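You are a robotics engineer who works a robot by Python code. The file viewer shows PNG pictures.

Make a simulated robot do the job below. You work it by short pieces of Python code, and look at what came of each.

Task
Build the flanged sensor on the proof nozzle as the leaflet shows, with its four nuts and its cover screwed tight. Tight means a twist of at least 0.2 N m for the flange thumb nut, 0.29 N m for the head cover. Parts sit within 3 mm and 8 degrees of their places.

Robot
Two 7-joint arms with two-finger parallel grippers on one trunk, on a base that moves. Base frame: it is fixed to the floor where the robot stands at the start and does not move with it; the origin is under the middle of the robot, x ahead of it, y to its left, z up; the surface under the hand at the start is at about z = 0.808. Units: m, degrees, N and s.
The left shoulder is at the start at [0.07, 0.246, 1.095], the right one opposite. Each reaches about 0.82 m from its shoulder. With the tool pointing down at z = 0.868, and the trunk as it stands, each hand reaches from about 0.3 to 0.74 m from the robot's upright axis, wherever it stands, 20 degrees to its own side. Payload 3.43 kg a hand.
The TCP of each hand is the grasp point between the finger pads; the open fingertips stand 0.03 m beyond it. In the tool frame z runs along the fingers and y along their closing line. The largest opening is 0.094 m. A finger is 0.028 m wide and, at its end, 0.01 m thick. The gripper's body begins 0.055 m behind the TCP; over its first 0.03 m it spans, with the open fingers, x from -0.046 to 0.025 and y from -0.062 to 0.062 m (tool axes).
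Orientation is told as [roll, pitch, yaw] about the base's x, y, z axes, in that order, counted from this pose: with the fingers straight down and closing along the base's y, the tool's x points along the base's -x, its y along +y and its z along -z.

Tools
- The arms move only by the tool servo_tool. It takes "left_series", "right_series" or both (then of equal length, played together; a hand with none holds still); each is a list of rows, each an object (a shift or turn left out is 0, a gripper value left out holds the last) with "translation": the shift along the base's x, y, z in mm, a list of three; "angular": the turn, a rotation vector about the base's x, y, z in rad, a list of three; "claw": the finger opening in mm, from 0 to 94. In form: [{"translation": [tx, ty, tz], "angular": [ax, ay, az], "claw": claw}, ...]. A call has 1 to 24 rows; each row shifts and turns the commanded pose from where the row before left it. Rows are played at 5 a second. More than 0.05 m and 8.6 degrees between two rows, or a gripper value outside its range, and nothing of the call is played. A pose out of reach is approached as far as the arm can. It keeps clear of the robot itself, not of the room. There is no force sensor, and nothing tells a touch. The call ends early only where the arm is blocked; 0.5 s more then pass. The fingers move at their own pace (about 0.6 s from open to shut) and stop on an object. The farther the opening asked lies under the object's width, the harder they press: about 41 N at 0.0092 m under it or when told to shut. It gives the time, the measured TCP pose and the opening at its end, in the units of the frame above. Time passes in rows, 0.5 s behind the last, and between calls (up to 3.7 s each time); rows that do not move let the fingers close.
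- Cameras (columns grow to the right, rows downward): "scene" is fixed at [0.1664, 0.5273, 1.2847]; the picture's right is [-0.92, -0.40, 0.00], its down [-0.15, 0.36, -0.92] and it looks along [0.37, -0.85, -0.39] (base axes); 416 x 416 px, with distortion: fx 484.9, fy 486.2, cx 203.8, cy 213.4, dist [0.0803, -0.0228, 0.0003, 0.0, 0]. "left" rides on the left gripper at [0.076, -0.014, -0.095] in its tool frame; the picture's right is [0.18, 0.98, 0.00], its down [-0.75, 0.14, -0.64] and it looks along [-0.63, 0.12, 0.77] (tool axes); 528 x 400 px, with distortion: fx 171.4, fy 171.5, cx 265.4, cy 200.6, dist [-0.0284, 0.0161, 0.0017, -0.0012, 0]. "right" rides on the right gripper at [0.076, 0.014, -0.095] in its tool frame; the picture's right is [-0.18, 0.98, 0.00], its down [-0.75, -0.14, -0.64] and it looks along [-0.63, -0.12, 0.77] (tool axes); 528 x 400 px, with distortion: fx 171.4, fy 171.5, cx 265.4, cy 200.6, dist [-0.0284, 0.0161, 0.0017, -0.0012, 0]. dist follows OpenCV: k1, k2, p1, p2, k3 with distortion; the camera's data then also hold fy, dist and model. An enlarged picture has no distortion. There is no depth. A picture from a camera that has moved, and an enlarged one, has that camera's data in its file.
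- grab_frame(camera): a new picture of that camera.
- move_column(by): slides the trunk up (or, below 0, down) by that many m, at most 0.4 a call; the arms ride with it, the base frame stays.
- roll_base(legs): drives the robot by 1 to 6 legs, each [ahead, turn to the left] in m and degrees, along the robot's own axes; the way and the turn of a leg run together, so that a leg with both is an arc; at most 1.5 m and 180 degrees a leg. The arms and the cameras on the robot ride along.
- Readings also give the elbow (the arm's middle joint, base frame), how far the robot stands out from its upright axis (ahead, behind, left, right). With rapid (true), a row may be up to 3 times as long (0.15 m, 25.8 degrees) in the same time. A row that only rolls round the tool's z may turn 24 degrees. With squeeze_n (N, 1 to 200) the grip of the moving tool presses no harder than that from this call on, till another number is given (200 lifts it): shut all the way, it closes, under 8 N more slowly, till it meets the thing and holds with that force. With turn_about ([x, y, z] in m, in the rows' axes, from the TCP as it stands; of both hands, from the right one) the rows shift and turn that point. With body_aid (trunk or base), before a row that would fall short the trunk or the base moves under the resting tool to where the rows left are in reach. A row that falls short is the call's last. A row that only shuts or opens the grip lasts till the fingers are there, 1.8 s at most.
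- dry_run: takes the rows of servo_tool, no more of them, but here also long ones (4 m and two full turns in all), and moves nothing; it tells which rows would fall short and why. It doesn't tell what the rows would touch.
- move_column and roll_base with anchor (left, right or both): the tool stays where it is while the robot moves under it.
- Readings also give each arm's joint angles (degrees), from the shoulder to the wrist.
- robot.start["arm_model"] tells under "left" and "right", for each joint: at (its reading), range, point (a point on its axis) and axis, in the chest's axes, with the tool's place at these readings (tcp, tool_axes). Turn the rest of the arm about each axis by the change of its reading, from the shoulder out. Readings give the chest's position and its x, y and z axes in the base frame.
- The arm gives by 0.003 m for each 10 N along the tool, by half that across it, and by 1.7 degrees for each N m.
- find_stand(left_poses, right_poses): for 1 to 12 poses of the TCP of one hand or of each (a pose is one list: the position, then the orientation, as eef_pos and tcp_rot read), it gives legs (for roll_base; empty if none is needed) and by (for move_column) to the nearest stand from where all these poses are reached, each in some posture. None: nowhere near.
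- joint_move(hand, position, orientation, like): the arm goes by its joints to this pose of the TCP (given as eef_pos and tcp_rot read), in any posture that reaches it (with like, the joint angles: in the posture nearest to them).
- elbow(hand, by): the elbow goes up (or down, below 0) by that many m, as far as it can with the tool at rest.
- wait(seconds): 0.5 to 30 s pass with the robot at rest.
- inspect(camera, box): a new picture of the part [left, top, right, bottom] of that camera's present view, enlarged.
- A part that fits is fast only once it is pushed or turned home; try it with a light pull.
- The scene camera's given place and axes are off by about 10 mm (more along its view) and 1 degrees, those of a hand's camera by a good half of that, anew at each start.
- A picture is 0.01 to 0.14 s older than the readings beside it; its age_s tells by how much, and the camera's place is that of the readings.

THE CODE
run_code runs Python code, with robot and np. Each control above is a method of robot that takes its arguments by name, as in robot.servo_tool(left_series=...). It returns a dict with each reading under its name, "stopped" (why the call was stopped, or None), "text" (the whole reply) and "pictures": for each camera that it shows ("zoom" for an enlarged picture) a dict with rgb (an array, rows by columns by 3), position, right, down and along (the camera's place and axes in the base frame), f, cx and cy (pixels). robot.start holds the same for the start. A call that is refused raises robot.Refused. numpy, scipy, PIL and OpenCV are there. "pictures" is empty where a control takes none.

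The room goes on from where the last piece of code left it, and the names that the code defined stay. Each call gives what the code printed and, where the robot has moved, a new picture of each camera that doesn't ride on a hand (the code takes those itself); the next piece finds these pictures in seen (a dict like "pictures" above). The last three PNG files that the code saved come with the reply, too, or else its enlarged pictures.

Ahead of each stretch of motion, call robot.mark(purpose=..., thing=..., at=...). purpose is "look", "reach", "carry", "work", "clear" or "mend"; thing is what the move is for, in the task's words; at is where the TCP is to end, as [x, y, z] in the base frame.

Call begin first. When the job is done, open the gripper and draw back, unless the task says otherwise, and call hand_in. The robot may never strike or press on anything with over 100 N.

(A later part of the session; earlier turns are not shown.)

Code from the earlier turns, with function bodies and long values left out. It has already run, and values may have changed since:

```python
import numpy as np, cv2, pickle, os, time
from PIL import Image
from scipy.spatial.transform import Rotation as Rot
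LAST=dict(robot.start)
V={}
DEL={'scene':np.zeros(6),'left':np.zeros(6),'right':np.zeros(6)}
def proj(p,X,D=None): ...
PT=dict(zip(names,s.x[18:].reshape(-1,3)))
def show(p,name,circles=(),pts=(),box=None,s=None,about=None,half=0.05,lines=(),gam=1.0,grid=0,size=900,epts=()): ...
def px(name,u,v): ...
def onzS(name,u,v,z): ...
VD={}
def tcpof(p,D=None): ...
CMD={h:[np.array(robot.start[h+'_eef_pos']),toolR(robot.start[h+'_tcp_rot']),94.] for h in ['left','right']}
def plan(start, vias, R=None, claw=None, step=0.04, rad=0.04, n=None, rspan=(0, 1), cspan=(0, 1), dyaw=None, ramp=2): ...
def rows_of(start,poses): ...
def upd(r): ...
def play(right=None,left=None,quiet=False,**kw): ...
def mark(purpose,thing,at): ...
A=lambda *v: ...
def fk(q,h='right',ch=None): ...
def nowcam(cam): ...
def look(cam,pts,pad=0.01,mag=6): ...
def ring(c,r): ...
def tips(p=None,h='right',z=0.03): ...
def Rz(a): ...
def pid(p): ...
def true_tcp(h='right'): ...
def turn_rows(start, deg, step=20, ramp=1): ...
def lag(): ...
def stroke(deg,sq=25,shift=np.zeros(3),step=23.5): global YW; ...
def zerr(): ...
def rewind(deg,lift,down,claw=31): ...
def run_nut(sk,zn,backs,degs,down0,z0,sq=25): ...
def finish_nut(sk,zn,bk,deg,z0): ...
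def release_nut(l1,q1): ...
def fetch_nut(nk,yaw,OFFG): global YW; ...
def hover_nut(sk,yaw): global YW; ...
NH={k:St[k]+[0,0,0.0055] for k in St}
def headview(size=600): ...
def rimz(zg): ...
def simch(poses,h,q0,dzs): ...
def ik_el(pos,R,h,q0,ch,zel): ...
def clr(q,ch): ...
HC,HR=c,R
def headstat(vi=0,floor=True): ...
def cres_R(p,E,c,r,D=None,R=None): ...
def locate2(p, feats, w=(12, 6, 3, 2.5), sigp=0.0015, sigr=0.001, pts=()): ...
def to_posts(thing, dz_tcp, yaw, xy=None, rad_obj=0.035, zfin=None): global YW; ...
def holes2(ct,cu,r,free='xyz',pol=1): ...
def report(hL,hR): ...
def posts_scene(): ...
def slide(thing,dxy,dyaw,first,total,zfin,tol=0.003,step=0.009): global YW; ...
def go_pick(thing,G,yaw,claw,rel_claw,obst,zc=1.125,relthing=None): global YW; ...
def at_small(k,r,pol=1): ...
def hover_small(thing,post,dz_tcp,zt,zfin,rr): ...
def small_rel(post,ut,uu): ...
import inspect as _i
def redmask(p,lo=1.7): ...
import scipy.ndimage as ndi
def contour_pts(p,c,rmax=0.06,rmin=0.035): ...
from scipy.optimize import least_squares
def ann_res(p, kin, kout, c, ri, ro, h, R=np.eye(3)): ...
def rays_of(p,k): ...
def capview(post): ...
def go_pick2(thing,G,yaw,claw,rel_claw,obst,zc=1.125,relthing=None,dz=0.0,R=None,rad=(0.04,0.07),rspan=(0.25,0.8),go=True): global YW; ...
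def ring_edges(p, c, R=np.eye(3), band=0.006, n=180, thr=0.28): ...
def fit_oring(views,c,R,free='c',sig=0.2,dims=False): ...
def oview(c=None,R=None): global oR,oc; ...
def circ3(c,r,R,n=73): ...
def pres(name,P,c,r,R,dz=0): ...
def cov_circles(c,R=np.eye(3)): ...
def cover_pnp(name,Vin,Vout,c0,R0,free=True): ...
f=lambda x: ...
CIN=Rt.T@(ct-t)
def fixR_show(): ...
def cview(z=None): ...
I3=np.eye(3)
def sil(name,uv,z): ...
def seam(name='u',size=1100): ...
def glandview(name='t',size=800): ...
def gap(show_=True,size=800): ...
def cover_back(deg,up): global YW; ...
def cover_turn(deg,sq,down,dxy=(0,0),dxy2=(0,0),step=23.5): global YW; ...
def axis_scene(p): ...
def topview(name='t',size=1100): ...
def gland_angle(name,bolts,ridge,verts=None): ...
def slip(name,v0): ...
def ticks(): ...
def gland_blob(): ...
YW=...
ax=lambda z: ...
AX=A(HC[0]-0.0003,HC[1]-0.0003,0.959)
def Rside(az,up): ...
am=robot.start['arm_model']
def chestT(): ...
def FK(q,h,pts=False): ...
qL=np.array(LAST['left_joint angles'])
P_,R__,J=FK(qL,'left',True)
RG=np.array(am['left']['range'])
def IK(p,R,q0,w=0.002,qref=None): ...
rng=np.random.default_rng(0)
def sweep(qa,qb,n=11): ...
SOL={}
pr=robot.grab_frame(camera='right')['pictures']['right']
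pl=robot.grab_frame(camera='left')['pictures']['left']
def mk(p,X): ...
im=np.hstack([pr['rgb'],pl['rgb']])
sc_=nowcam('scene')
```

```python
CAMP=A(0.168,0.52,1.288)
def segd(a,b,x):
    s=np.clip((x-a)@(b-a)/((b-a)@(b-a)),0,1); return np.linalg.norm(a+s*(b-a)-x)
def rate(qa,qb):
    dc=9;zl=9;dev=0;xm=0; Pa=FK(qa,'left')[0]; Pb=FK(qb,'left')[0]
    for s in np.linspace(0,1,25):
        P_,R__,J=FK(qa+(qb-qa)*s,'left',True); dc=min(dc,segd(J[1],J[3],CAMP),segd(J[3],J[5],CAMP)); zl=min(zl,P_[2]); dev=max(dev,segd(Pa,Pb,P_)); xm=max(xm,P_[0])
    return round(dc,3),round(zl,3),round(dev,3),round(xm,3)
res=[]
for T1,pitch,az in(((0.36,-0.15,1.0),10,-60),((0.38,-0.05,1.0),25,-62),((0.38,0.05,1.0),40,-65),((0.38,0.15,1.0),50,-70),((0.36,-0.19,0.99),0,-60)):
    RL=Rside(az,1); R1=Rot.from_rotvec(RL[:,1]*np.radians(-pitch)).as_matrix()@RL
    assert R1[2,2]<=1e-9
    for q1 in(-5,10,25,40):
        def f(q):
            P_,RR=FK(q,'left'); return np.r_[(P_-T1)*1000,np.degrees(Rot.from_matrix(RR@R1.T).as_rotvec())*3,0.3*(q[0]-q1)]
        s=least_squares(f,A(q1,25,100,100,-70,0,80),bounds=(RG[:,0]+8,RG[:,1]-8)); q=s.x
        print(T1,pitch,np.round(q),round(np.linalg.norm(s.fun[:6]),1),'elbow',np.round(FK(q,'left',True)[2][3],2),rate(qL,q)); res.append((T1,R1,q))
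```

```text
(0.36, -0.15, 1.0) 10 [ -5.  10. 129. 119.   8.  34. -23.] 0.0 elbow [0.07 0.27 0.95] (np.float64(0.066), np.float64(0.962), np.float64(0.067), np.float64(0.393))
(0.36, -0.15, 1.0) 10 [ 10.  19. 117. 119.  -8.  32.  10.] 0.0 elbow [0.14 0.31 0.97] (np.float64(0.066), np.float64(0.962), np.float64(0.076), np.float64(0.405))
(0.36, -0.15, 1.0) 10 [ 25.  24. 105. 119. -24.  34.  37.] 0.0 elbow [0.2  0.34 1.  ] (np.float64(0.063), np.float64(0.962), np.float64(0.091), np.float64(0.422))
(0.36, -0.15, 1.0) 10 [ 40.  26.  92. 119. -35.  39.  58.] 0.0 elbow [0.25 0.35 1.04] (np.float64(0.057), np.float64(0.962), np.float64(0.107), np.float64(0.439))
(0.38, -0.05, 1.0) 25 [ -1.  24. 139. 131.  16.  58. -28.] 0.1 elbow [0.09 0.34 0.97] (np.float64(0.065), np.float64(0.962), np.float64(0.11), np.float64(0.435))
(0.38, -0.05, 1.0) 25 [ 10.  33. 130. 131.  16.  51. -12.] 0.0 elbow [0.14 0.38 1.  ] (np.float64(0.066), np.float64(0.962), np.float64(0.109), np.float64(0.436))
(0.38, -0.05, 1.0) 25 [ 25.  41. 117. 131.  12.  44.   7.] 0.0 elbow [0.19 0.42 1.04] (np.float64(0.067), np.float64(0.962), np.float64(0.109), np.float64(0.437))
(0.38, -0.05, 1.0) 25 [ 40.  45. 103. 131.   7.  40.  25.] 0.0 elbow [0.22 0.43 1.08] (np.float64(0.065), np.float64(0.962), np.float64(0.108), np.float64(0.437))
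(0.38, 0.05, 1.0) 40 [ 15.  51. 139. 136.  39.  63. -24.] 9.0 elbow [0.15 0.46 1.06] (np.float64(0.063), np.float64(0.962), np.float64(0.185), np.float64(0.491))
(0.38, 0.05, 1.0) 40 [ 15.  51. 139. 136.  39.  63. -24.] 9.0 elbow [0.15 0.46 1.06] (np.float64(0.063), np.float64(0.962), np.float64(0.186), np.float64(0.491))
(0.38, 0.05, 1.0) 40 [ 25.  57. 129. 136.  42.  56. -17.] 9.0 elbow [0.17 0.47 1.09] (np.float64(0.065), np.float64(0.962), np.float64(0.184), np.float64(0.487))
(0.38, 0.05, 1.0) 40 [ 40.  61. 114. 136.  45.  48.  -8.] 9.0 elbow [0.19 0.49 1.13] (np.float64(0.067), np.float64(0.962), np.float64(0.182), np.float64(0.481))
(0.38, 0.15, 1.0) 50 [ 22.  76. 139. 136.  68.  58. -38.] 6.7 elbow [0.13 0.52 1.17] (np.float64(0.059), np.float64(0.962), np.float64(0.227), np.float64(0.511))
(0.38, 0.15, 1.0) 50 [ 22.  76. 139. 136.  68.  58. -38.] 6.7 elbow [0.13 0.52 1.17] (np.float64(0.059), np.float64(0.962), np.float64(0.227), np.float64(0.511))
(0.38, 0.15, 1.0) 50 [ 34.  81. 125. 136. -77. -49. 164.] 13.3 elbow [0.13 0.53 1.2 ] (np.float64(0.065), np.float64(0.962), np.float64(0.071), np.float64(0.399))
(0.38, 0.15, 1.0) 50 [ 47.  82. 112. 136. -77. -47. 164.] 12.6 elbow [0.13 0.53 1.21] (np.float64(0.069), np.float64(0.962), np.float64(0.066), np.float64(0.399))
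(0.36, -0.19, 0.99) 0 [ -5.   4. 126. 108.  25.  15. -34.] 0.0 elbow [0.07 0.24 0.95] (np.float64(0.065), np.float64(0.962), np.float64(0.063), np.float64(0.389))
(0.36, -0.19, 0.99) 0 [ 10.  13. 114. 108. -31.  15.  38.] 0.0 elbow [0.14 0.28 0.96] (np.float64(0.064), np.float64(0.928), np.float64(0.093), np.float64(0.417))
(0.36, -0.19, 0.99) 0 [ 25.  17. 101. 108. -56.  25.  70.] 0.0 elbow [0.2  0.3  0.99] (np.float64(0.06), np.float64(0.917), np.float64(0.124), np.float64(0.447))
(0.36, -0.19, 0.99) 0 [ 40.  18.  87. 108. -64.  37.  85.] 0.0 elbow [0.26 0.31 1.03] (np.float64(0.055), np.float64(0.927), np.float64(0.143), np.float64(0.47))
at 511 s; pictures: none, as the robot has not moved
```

```python
T1=A(0.362,-0.17,0.995); RL=Rside(-60,1); R1=Rot.from_rotvec(RL[:,1]*np.radians(-8)).as_matrix()@RL
def f(q):
    P_,RR=FK(q,'left'); return np.r_[(P_-T1)*1000,np.degrees(Rot.from_matrix(RR@R1.T).as_rotvec())*3,0.3*(q[0]-30)]
q1=least_squares(f,A(30,25,100,100,-40,30,60),bounds=(RG[:,0]+8,RG[:,1]-8)).x; print(np.round(q1),rate(qL,q1))
R00=np.diag([-1.,1,-1]); rpy=Rot.from_matrix(R1@R00.T).as_euler('xyz',degrees=True); print(rpy)
mark('clear','cover',true_tcp()[0])
p,R_,_=CMD['right']; r=play([(p+A(0,0,0.0007),R_,56)])
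mark('reach','head base',T1)
try:
    r=robot.joint_move(hand='left',position=T1.tolist(),orientation=np.round(rpy,2).tolist(),like=np.round(q1,1).tolist()); upd(r); print(r['text'])
    CMD['left']=[T1.copy(),R1.copy(),94.0]
except robot.Refused as e: print('refused',e)
```

```text
[ 30.  21.  99. 115. -34.  33.  50.] (np.float64(0.06), np.float64(0.962), np.float64(0.105), np.float64(0.436))
[ -0.  82. 120.]
right t 511.2 pos [ 432.2 -334.8 1090.8] rpy [0.2, 0.4, 65.9] open 56.1 | meas-cmd [ 0.5  0.  -3.2] [-0.28  0.35 -0.1 ] | q [121.9, 82.5, 64.3, 124.5, -47.5, -112.4, 12.0] chest [0.0317, -0.001, 1.2485] 
time: 515.8
left_eef_pos: [0.3622, -0.1703, 0.9944]
left_tcp_rot: [0.4, 82.1, 120.6]
left_opening: 0.0941
left_joint angles: [28.5, 21.8, 97.6, 117.4, -38.9, 36.2, 50.4]
left_elbow: [0.2098, 0.3258, 0.9991]
right_eef_pos: [0.4318, -0.3346, 1.0909]
right_tcp_rot: [0.2, 0.3, 65.7]
right_opening: 0.0561
right_joint angles: [122.2, 82.6, 64.1, 124.6, -47.4, -112.5, 12.2]
right_elbow: [0.1335, -0.5292, 1.2657]
trunk travel left (down, up): [-0.825, 0.015]
robot x, y, heading: [0.0006, -0.0022, 0.0]
stands out: [0.487, 0.271, 0.385, 0.6]
chest position: [0.0319, -0.0015, 1.2469]
chest axes: [[0.9997, -0.0007, -0.025], [0.0007, 1.0, 0.0002], [0.025, -0.0002, 0.9997]]
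at 516 s; pictures: scene
```

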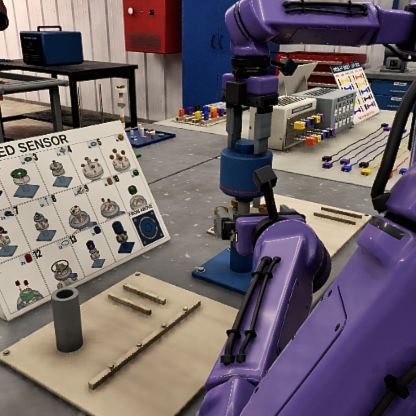

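```python
print(CMD['right'][0],CMD['right'][2],{k:np.round(v,4) for k,v in DEL.items() if k in('left','right','scene')})
V['l']=look('left',np.r_[ring(HC+A(0,0,0.07),0.055),ring(A(HC[0],HC[1],0.89),0.065),[T1+R1@A(0,s*0.06,0.03) for s in(-1,1)]],0.008)
tl,Rl=tcpof(V['l']); print(tl,np.round(Rl,3))
def headmodel(dx=0): 
    ax=lambda z:A(HC[0]-0.0005,HC[1],z)
    return [(ax(0.9895),0.049),(ax(0.9835),0.049),(ax(0.9595),0.0178),(ax(1.0555),0.046)]+[(NH[k],0.0125) for k in NH]
show(V['l'],'t',about=A(HC[0],HC[1],0.965),half=0.11,size=1300,gam=0.7,circles=headmodel(),lines=tips(V['l']))
```

```text
[ 0.4317 -0.3348  1.094 ] 56 {'scene': array([ 0.0015, -0.0059,  0.0057,  0.0166,  0.0171, -0.004 ]), 'left': array([ 0.001 , -0.0027,  0.0072,  0.0053,  0.0031, -0.0019]), 'right': array([ 0.0006,  0.0017,  0.0025,  0.    ,  0.0024, -0.0037])}
[ 0.3616 -0.1714  0.9947] [[ 0.07  -0.864  0.499]
 [-0.117 -0.504 -0.856]
 [ 0.991  0.001 -0.137]]
at 516 s; pictures: t.png
```

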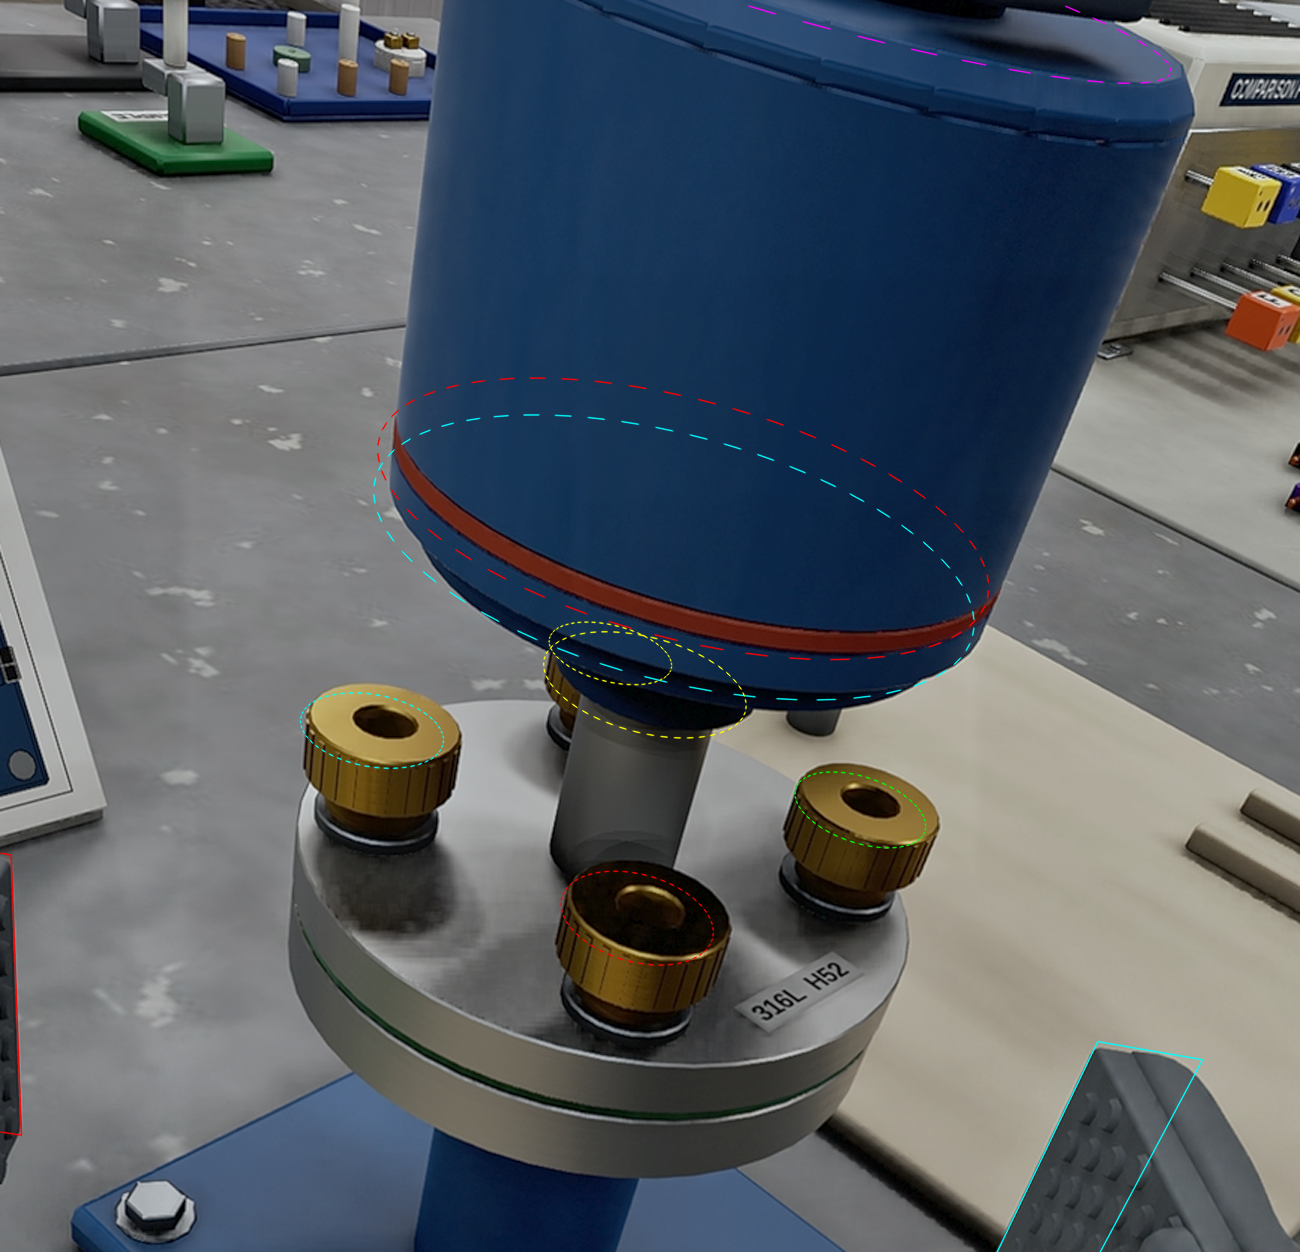

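```python
p=V['l']; ax=lambda z:A(HC[0]-0.0005,HC[1],z)
pts=[(NH['S3'],np.array(px('t',385,720))),(NH['S2'],np.array(px('t',650,905))),(NH['S1'],np.array(px('t',870,799))),(PT['B3'],np.array(px('t',157,1198)))]
def loc_pts(p,pts,sigp=0.003,sigr=0.003):
    k=pid(p)
    def f(x):
        D={**DEL,**VD,k:x}; return np.concatenate([(proj(p,X,D)[0]-uv)/1.0 for X,uv in pts]+[x[:3]/sigp,x[3:]/sigr])
    s=least_squares(f,np.zeros(6),x_scale=1e-3); VD[k]=s.x; print('err',np.round(s.x[:3]*1000,2),np.round(np.degrees(s.x[3:]),2),np.round(s.fun[:-6],1))
loc_pts(p,pts)
tl,Rl=tcpof(p); OFFL=tl-CMD['left'][0]; print('true-cmd',OFFL*1000,np.degrees(Rot.from_matrix(Rl@CMD['left'][1].T).as_rotvec()))
show(p,'t',about=A(HC[0],HC[1],0.965),half=0.11,size=1100,gam=0.7,circles=headmodel(),lines=tips(p))
RL=Rside(-61,1); d=RL[:,2]; AX=A(HC[0]-0.0005,HC[1],0.9595)
pre=AX-d*0.088-OFFL; fin=AX-d*0.018-OFFL
psA=plan(CMD['left'],[pre-d*0.025,pre],R=RL,claw=50,step=0.03,rad=0.03,rspan=(0,0.8),ramp=2)
psB=plan(psA[-1],[fin],step=0.022,ramp=2)
print(len(psA),len(psB),robot.dry_run(left_series=rows_of(CMD['left'],psA+psB))['text'])
```

```text
err [ 1.07  2.09 -1.76] [-0.11  0.05 -0.06] [-1.1 -0.6 -0.1  0.4  0.4  0.4  1.  -0.2]
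true-cmd [ 0.6175  0.6493 -2.0239] [-0.2762  0.0532  0.205 ]
6 6 every row is in reach
at 516 s; pictures: scene, t.png
```

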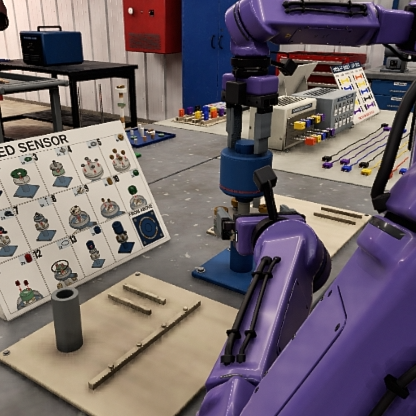

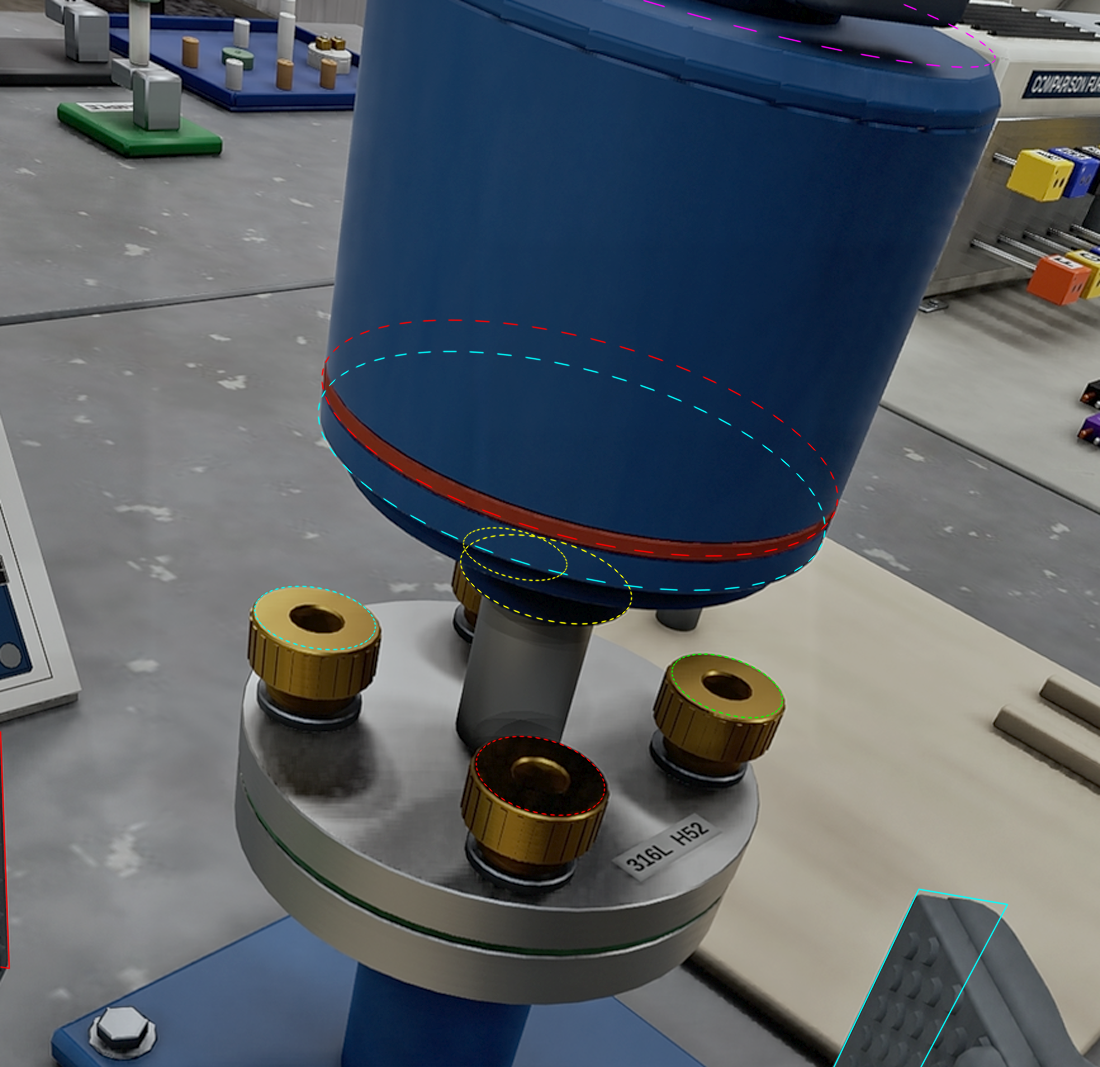

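```python
mark('reach','head base',AX-d*0.022)
r=play(left=psA)
def lview(size=1200):
    t=np.array(LAST['left_eef_pos']); R_=CMD['left'][1]
    V['l']=look('left',np.r_[ring(HC+A(0,0,0.0),0.052),ring(A(HC[0],HC[1],0.90),0.065),[t+R_@A(x,s*0.04,z) for s in(-1,1) for x,z in((0.014,0.03),(0.014,-0.02))]],0.008)
    show(V['l'],'t',about=A(HC[0],HC[1],0.955)-d*0.02,half=0.085,size=size,gam=0.6,circles=headmodel()[:3]+headmodel()[4:],lines=tips(V['l']))
lview(); print(tcpof(V['l'])[0]-CMD['left'][0])
```

```text
left t 517.7 pos [ 390.5 -257.1  961.3] rpy [113.6, 89.9, -127.2] open 49.8 | meas-cmd [-0.7  0.4 -0.2] [-0.08  0.06  0.2 ] | q [13.8, 0.6, 111.1, 90.3, -55.3, 10.7, 61.5] chest [0.0319, -0.0015, 1.2469] 
[-0.0011 -0.0008 -0.0005]
at 518 s; pictures: scene, t.png
```

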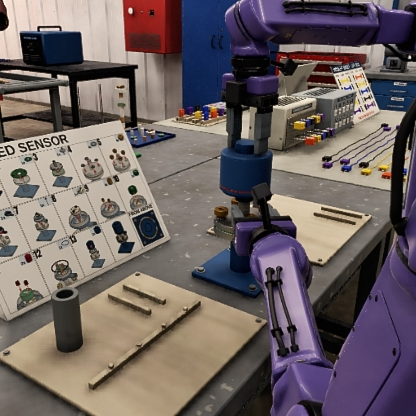

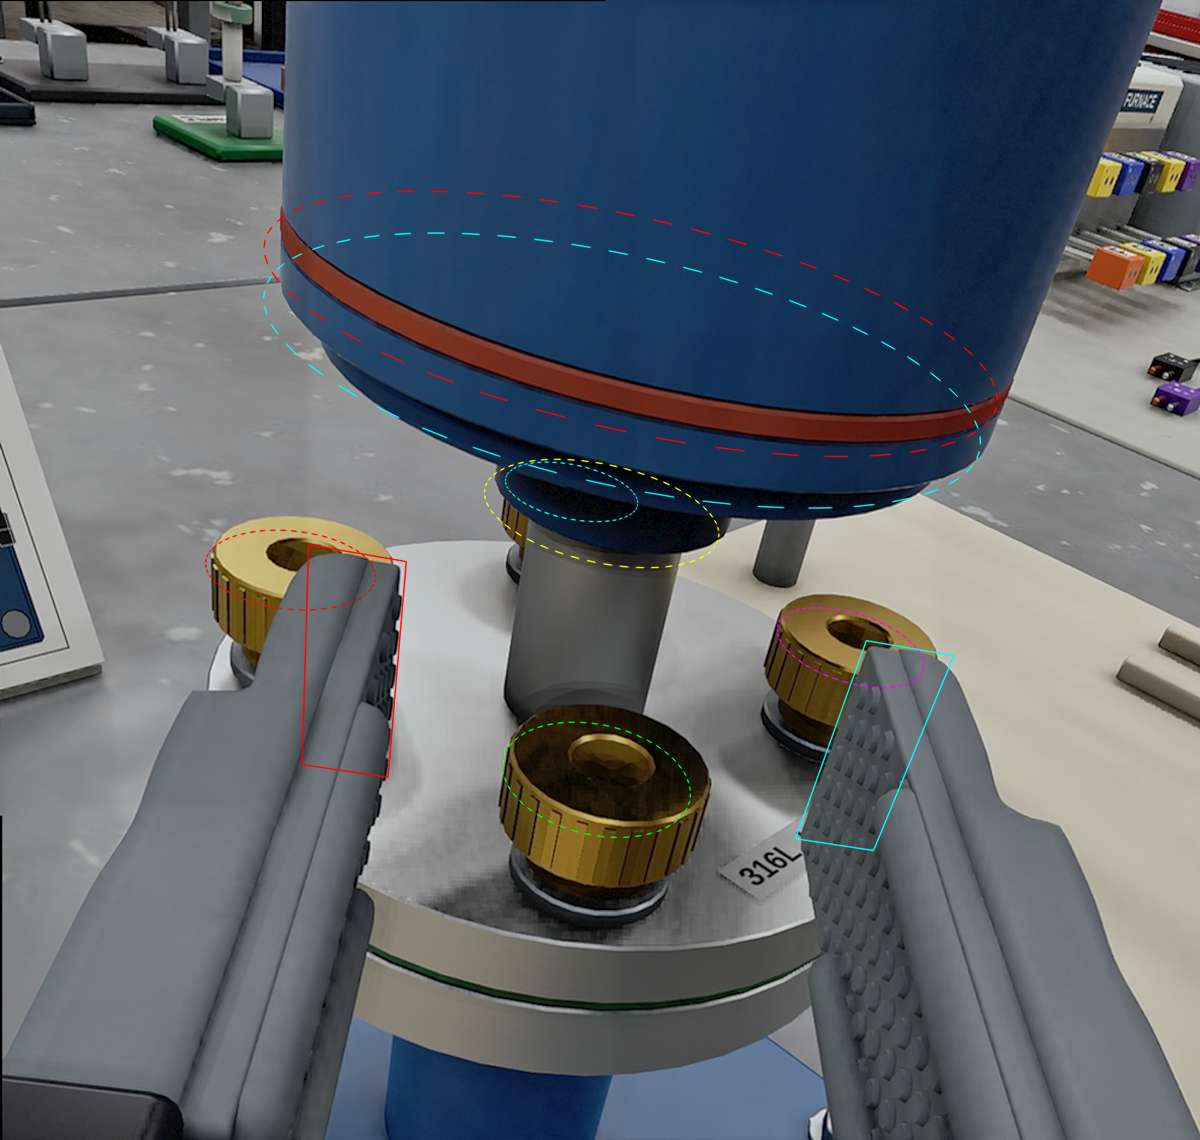

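```python
p=V['l']
pts=[(NH['S3'],np.array(px('t',303,556))),(NH['S2'],np.array(px('t',611,762))),(NH['S1'],np.array(px('t',860,634)))]
loc_pts(p,pts,sigr=0.002)
locate2(p,[(NH['S2'],0.0125,{}),],w=(4,3),sigp=0.003,sigr=0.002,pts=pts) if False else None
tl,Rl=tcpof(p); OFFL=tl-CMD['left'][0]; print('true-cmd',OFFL*1000,np.degrees(Rot.from_matrix(Rl@CMD['left'][1].T).as_rotvec()))
print('socket in hand',np.round(Rl.T@(AX-tl)*1000,1))
# seam: lower edge of the O-ring
Pm=[(300,262),(360,308),(450,354),(560,395),(680,426),(800,442),(900,439),(980,421)]
s=least_squares(lambda x:pres('t',Pm,A(x[0],x[1],x[2]),0.0488,I3),A(HC[0],HC[1],0.9895),x_scale=1e-3); print('seam centre',s.x-A(HC[0],HC[1],0.9895),np.round(s.fun,2))
a=show(p,'t',about=A(HC[0],HC[1],0.955)-d*0.02,half=0.085,size=1200,gam=0.6,circles=headmodel()[:3]+headmodel()[4:]+[(ax(0.9775),0.042)],lines=tips(p)+[[tl+Rl@A(0.014,sg*0.0285,z) for z in(0.03,-0.05)] for sg in(-1,1)])
```

```text
err [ 0.68  1.88 -1.65] [ 0.   -0.01 -0.04] [ 0.2 -0.1 -0.5 -0.   0.3  0.2]
true-cmd [-0.4425  1.0628 -2.1415] [-0.1539  0.0847  0.1279]
socket in hand [-0.  -0.5 88.9]
seam centre [ 0.0005 -0.0048 -0.0019] [ 0.69 -0.66 -0.75 -0.01  0.72  0.63 -0.46 -0.22]
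at 518 s; pictures: t.png
```

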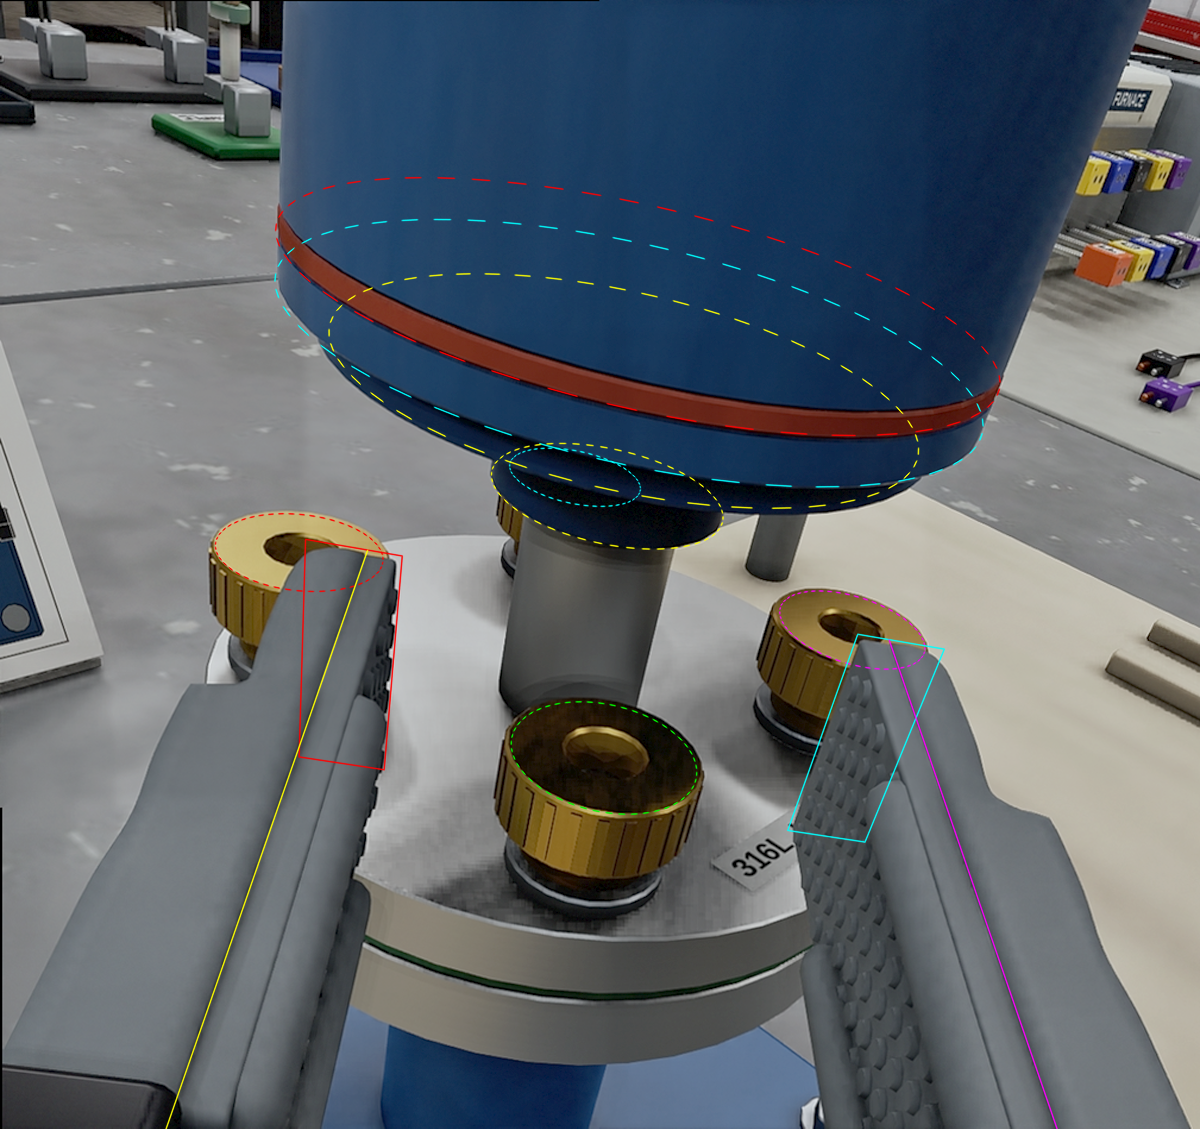

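```python
fin=AX-d*0.0215-OFFL
psB=plan(CMD['left'],[fin],step=0.016,ramp=2)
txt=robot.dry_run(left_series=rows_of(CMD['left'],psB))['text']; assert 'every row' in txt,txt
mark('reach','head base',AX-d*0.0215)
r=play(left=psB)
lview(); print(tcpof(V['l'])[0]-CMD['left'][0], gland_blob())
```

```text
left t 521.4 pos [ 423.8 -315.2  961.5] rpy [160.8, 89.7, -80.5] open 49.9 | meas-cmd [-0.7  0.9 -0.1] [-0.3  -0.05 -0.3 ] | q [42.7, -8.2, 87.4, 72.1, -75.1, 30.0, 104.1] chest [0.0318, -0.0004, 1.2489] 
[-0.0014 -0.0005 -0.0004] (np.float64(-6.1), 1086)
at 521 s; pictures: scene, t.png
```

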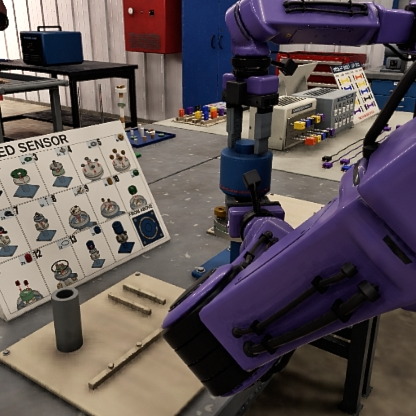

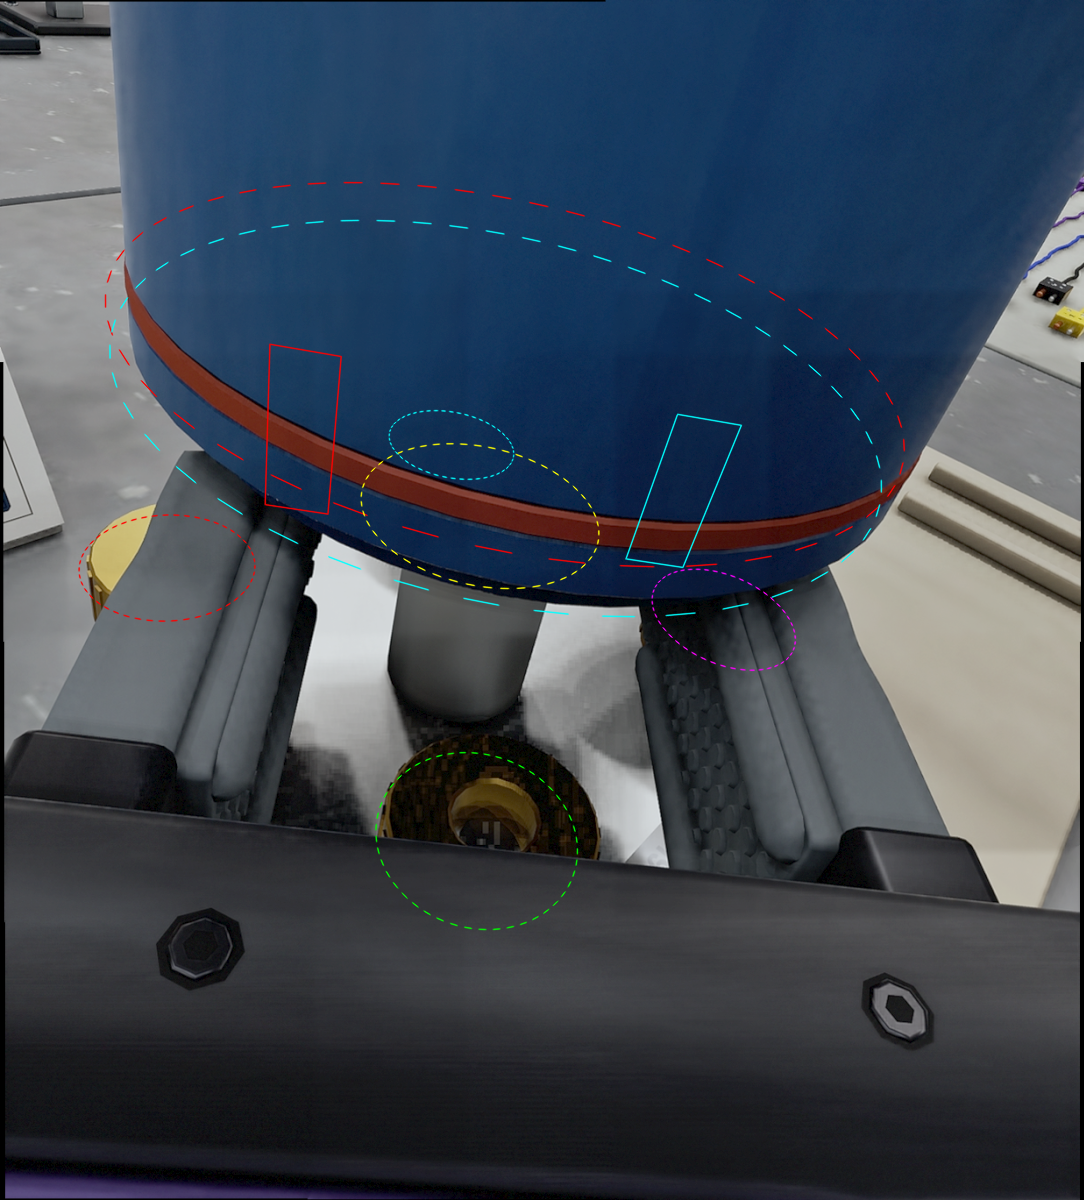

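```python
p=V['l']; loc_pts(p,[(NH['S2'],np.array(px('t',493,818)))],sigp=0.002,sigr=0.001)
tl,Rl=tcpof(p); print('socket in hand',np.round(Rl.T@(AX-tl)*1000,1))
mark('work','head base',AX-d*0.0215)
pL,RLc,_=CMD['left']
r=play(left=[(pL,RLc,0)],squeeze_n=200); print(r['left_opening'])
assert 0.032<r['left_opening']<0.038
piv=pL+RLc[:,2]*0.0215
ps=[(piv+Rz(a)@(pL-piv),Rz(a)@RLc,0) for a in(1.5,3.6,5.7,7.2)]
txt=robot.dry_run(left_series=rows_of(CMD['left'],ps))['text']; assert 'every row' in txt,txt
r=play(left=ps)
print(gland_blob()); topview(); gap()
```

```text
err [ 0.74  2.06 -1.36] [ 0. -0. -0.] [-0.1  0. ]
socket in hand [-0.5 -0.  22. ]
left t 522.3 pos [ 423.8 -314.8  962. ] rpy [166.7, 89.7, -74.6] open 35.3 | meas-cmd [-0.7  1.3  0.4] [-0.29 -0.08 -0.3 ] | q [42.7, -7.8, 87.3, 72.5, -74.9, 30.0, 103.9] chest [0.0307, -0.0006, 1.2484] 
0.0353
left t 523.6 pos [ 419.9 -314.6  962.2] rpy [-97.6, 89.8, 27.9] open 35.3 | meas-cmd [-2.4  2.9  0.6] [ 0.09 -0.18 -0.7 ] | q [40.0, -10.0, 87.5, 72.3, -72.1, 38.8, 93.6] chest [0.0307, -0.0007, 1.2484] 
(np.float64(6.9), 1284)
cover bottom over shoulder (mm) [np.float64(3.65), np.float64(3.65), np.float64(3.65), np.float64(19.25), np.float64(18.5)] 9.74
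at 524 s; pictures: scene, t.png, u.png
```

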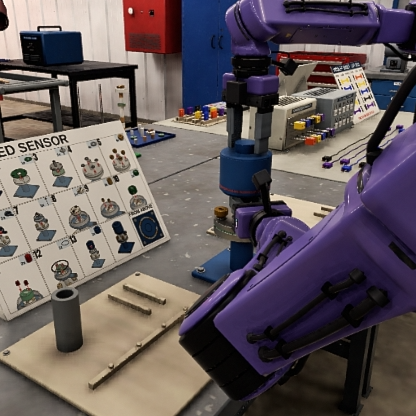

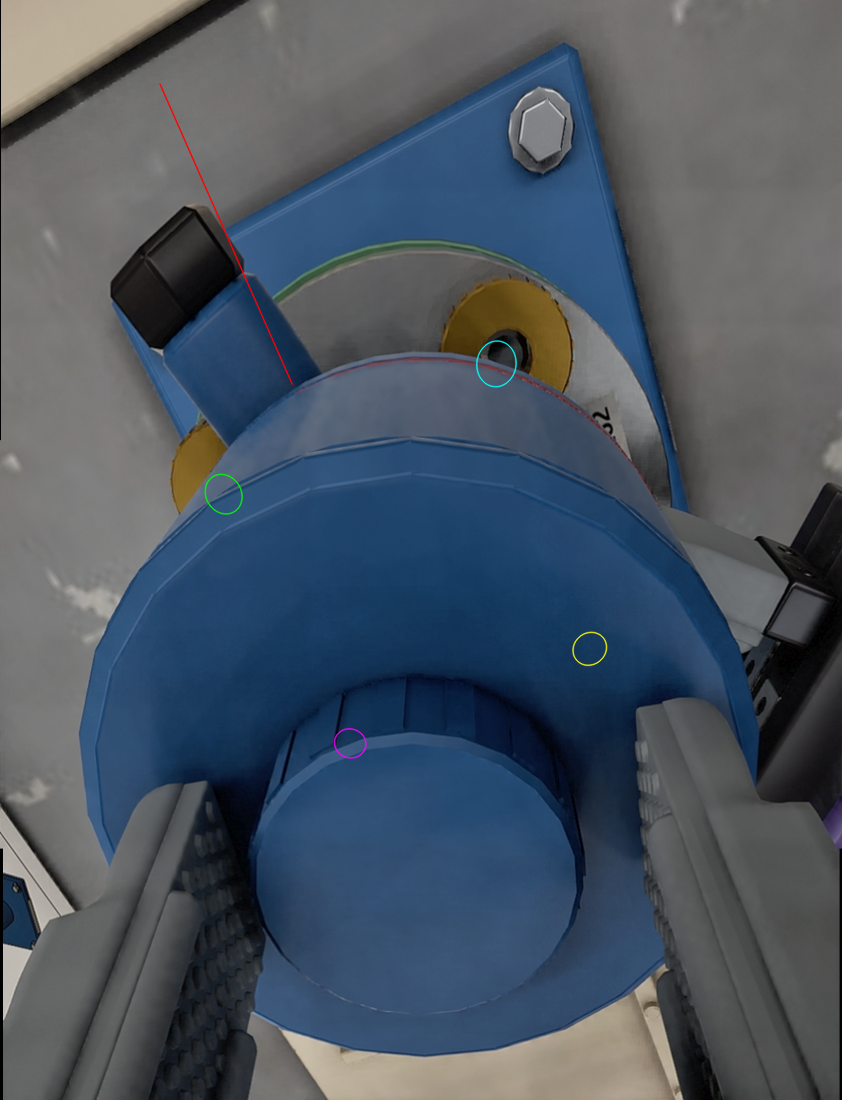

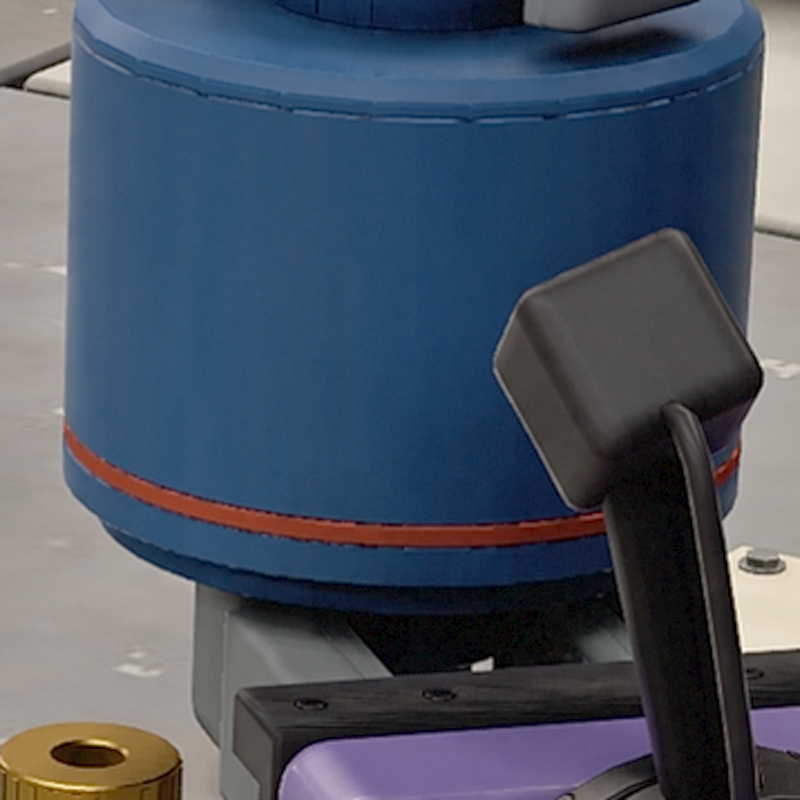

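```python
def gland2(bolt,nut,ridge,bk='B1',nk='S1'):
    p=V['t']; loc_pts(p,[(PT[bk],np.array(px('t',*bolt))),(NH[nk],np.array(px('t',*nut)))],sigp=0.002,sigr=0.002)
    out=[]
    for uv in ridge:
        g=onzS('t',*uv,0.9915)-A(HC[0]-0.0003,HC[1]-0.0003,0); out.append((round(np.degrees(np.arctan2(g[1],g[0]))+101.9,1),round(np.linalg.norm(g[:2])*1000,1)))
    print('gland',out)
gland2((542,131),(508,356),[(147,258),(183,327)]); slip('t',(412,474))
Vin={0:(412,474),1:(520,484),2:(612,524),3:(683,586),-1:(311,488),-2:(222,532),-3:(153,593),-4:(113,662),-5:(95,738)}
Vout={0:(411,438),1:(522,450),2:(624,493),3:(699,561),-1:(302,454),-2:(207,503),-3:(136,571),-4:(93,652),-5:(80,734)}
t,Rt=tcpof(V['t'])
ct,Rc,_=cover_pnp('t',Vin,Vout,t+Rt@CIN,np.eye(3),free=False)
print('in hand',np.round(Rt.T@(ct-t)*1000,2),'world',np.round((ct-t)*1000,2),ct)
```

```text
err [ 3.11 -1.08  7.51] [-0.14  0.41 -0.04] [ 2.7 -2.3 -2.2  2. ]
gland [(np.float64(13.1), np.float64(76.2)), (np.float64(14.8), np.float64(66.2))]
vertex in tool [43.5  5.1 36.5] angle 6.71
rms 0.237 dims [45.98  2.94] normal [2.97 3.35]
in hand [-1.16 -2.03 37.42] world [  1.9   -0.05 -37.45] [ 0.4348 -0.335   1.062 ]
at 524 s; pictures: none, as the robot has not moved
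```

```python
def loc_xy(p,pts):
    k=pid(p)
    def f(x):
        D={**DEL,**VD,k:np.r_[x[:2],0,0,0,x[2]]}; return np.concatenate([(proj(p,X,D)[0]-uv)/1.5 for X,uv in pts]+[x[:2]/0.003,x[2:]/0.003])
    s=least_squares(f,np.zeros(3),x_scale=1e-3); VD[k]=np.r_[s.x[:2],0,0,0,s.x[2]]; print('err',np.round(s.x[:2]*1000,2),np.round(np.degrees(s.x[2]),2),np.round(s.fun[:-3],1))
def gland2(feats,ridge):
    p=V['t']; loc_xy(p,[(X,np.array(px('t',*uv))) for X,uv in feats])
    out=[]
    for uv in ridge:
        g=onzS('t',*uv,0.9915)-A(HC[0]-0.0003,HC[1]-0.0003,0); out.append((round(np.degrees(np.arctan2(g[1],g[0]))+101.9,1),round(np.linalg.norm(g[:2])*1000,1)))
    print('gland',out)
gland2([(PT['B1'],(542,131)),(NH['S1'],(507,355))],[(147,258),(183,327)])
t,Rt=tcpof(V['t'])
Pk=list(Vin.values())+[(425,1055),(370,1050),(480,1052),(535,1040),(320,1034),(590,1018)]
s=least_squares(lambda x:pres('t',Pk,x,0.046,I3),t+Rt@CIN,x_scale=1e-3); ct=s.x; print('in hand',np.round(Rt.T@(ct-t)*1000,2),'world',np.round((ct-t)*1000,2),ct,np.round(s.fun,2))
show(V['t'],'a',about=HC+A(-0.006,-0.03,0.02),half=0.085,size=1100,gam=0.7,lines=[[np.r_[HC[:2],0.9915]+Rz(-101.9+a)@A(r_,0,0) for r_ in(0.05,0.09)] for a in(0,8)]+[circ3(NH['S1'],0.004,I3),circ3(ct,0.046,I3)])
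```

```text
err [ 1.45 -0.63] 0.01 [ 2.9 -5.5 -2.2  4.6]
gland [(np.float64(11.1), np.float64(74.9)), (np.float64(12.5), np.float64(65.2))]
in hand [-1.47 -1.88 36.34] world [  2.17   0.4  -36.35] [ 0.4334 -0.3341  1.0556] [-0.49 -0.13 -0.02 -0.04 -0.13 -0.1   0.29  0.4   0.46 -0.04 -0.18  0.2   0.36 -1.14  0.49]
at 524 s; pictures: a.png
```

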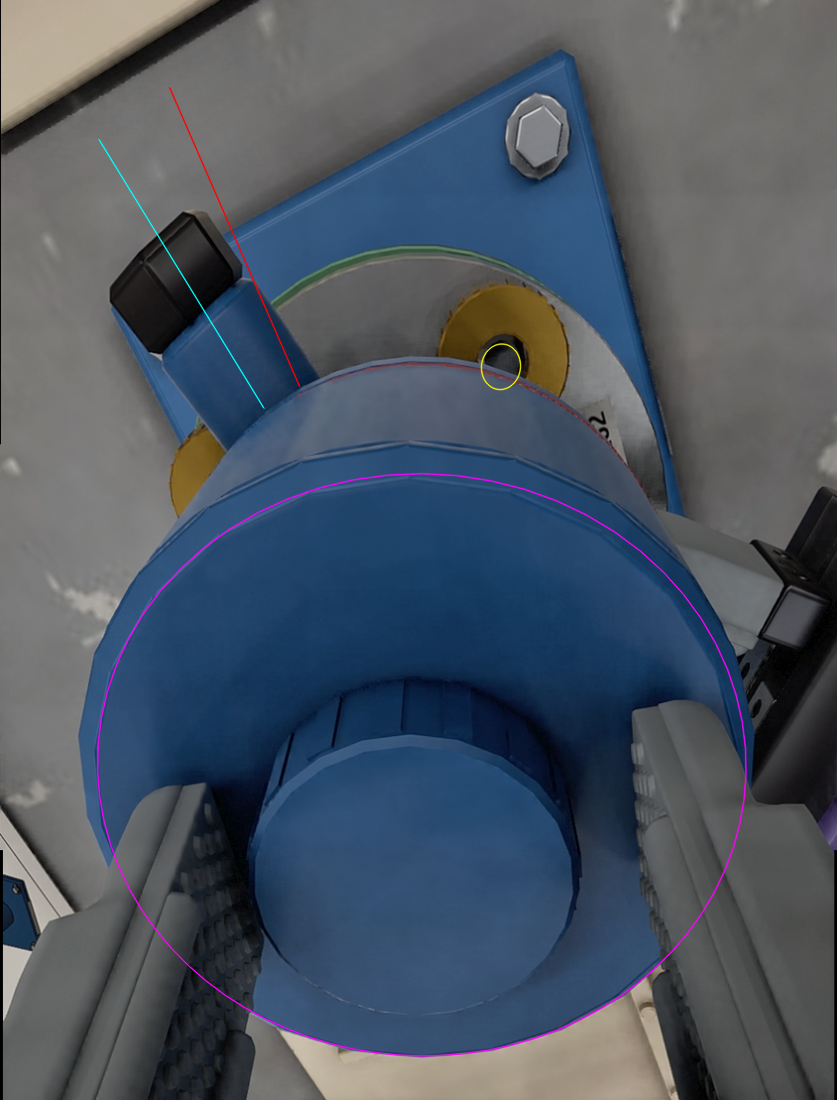

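```python
def gland_blob(a0=5):
    gd=Rz(-101.9+a0)@A(1,0,0); gp=np.r_[HC[:2],0.984]+gd*0.071
    p=look('right',ring(gp,0.04),0.004); xs=np.linspace(-0.034,0.034,171); X=np.stack(np.meshgrid(xs,xs),-1).reshape(-1,2); P=gp+np.c_[X,0*X[:,0]]
    uv=proj(p,P); im=p['rgb'].astype(np.float32); S=np.stack([ndi.map_coordinates(im[...,k],[uv[:,1],uv[:,0]],order=1,cval=255) for k in range(3)],1)
    m=((S.max(1)<62)&(S[:,2]-S[:,0]<12)).reshape(171,171); m=ndi.binary_fill_holes(ndi.binary_closing(m,iterations=4)); lb,n=ndi.label(m); k=1+np.argmax(ndi.sum(m,lb,range(1,n+1))); c=P[(lb==k).ravel()].mean(0)-HC
    return round(float(np.degrees(np.arctan2(c[1],c[0]))+101.9),1),int((lb==k).sum())
def knob_strip():
    t,Rt=true_tcp(); p=look('right',[t+Rt@A(0.022*np.cos(a),0.022*np.sin(a),z) for a in np.radians([-45,0,10,55]) for z in(0.018,0.036)],0.003); t,Rt=tcpof(p)
    an=np.radians(np.arange(-35,55,0.1)); im=p['rgb'].astype(np.float32).sum(2); S=0
    for z in np.linspace(0.024,0.033,10):
        uv=proj(p,t+np.c_[0.0222*np.cos(an),0.0222*np.sin(an),z+0*an]@Rt.T); S=S+ndi.map_coordinates(im,[uv[:,1],uv[:,0]],order=1)
    S=np.log(S); return S-ndi.gaussian_filter1d(S,25)
def kshift(a,b,m=90):
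    c=[np.sum(a[m:-m]*np.roll(b,-k)[m:-m]) for k in range(-m,m+1)]; return (np.argmax(c)-m)*0.1
def lyaw():
    R_=Rot.from_euler('xyz',LAST['left_tcp_rot'],degrees=True).as_matrix()@R00; return round(float(np.degrees(Rot.from_matrix(R_@CMD['left'][1].T).as_rotvec()[2])),2)
print('before',gland_blob(),lag(),lyaw())
mark('work','cover',A(HC[0],HC[1],1.0915))
p,R_,_=CMD['right']; p=p+A(0.002,0.0004,-0.0005)
r=play([(p,R_,50),(p,R_,0)],squeeze_n=200)
K0_=knob_strip(); print('after',gland_blob(),lag(),lyaw(),zerr())
topview()
```

```text
before (-16.1, 2579) -0.3 -0.7
right t 524.5 pos [ 433.6 -332.9 1091.6] rpy [0.2, 0.3, 66.1] open 43.0 | meas-cmd [-0.1  1.5 -1.9] [-0.19  0.3   0.1 ] | q [122.1, 82.2, 64.0, 124.1, -47.4, -112.2, 11.7] chest [0.0305, -0.0007, 1.2484] 
after (8.8, 2084) -0.0 -0.3 -0.0018999999999997907
at 525 s; pictures: scene, t.png
```

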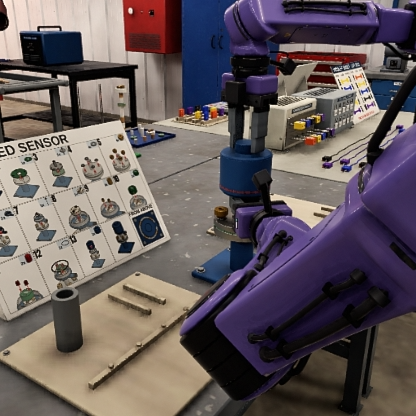

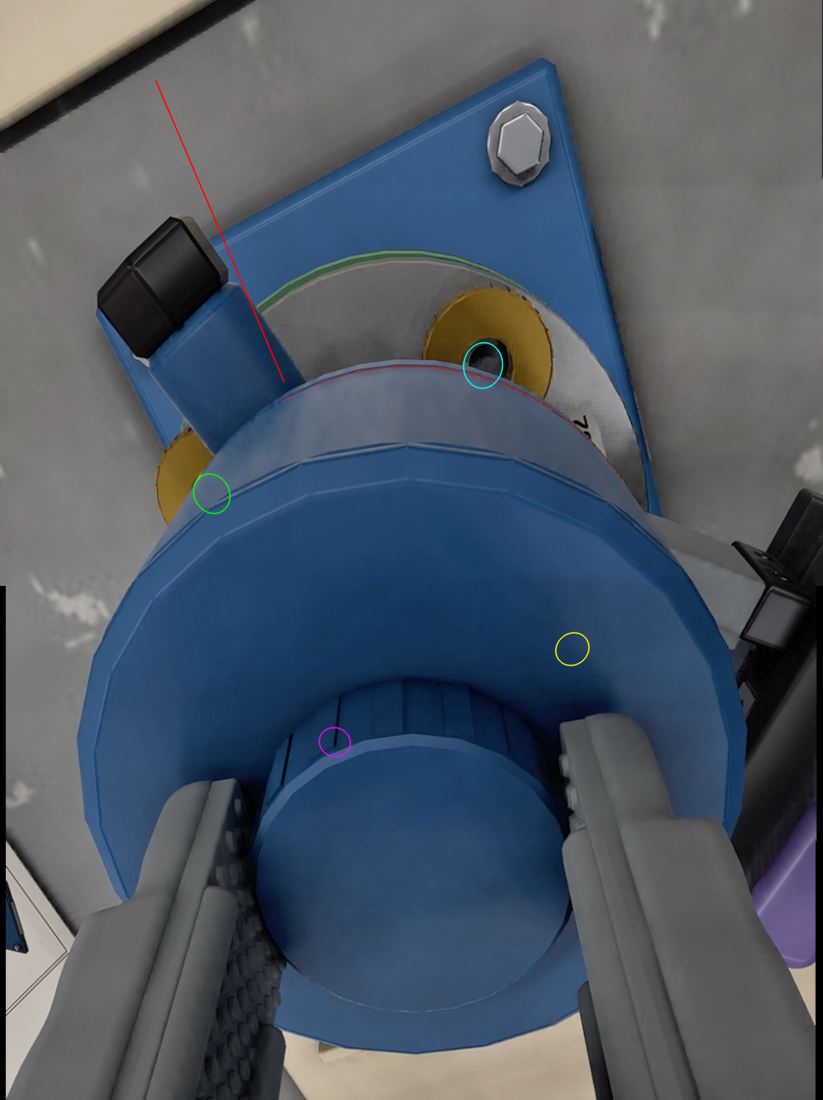

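```python
def gland_prof():
    an=np.arange(-25,30,0.1); rr=np.linspace(0.068,0.075,8); a=np.radians(an-101.9)
    P=[np.c_[HC[0]+r_*np.cos(a),HC[1]+r_*np.sin(a),0.984+0*a] for r_ in rr]
    p=look('right',np.r_[P[0][::50],P[-1][::50]],0.008); im=p['rgb'].astype(np.float32).max(2); S=0
    for X in P:
        uv=proj(p,X); S=S+ndi.map_coordinates(im,[uv[:,1],uv[:,0]],order=1,cval=120)/len(P)
    sm=ndi.uniform_filter1d(np.minimum(S,80),190); return round(float(an[np.argmin(sm)]),1)
g0=gland_prof(); print('start gland',g0)
LOG=[]
for i in range(8):
    r=play(turn_rows(CMD['right'],4,step=4.1,ramp=0),quiet=True); YW-=4
    l=lag(); g=gland_prof(); ks=kshift(K0_,knob_strip()); LOG.append((YW,l,g,ks,lyaw()))
    print(YW,'lag',l,'gland',g,'knob slip',round(ks,1),'left yaw',lyaw(),'held',round((zerr()+0.003)*1000,1),r['right_opening'],r['left_opening'],r['stopped'])
    if l>1.2 or g<g0-4 or abs(ks)>2.5 or r['stopped']: break
topview()
```

```text
start gland 11.8
62 lag 1.0 gland 8.5 knob slip -1.2 left yaw -0.7 held 1.0 0.0429 0.0353 None
58 lag 0.78 gland 6.8 knob slip -2.5 left yaw -0.9 held 0.4 0.043 0.035 None
at 526 s; pictures: scene, t.png
```

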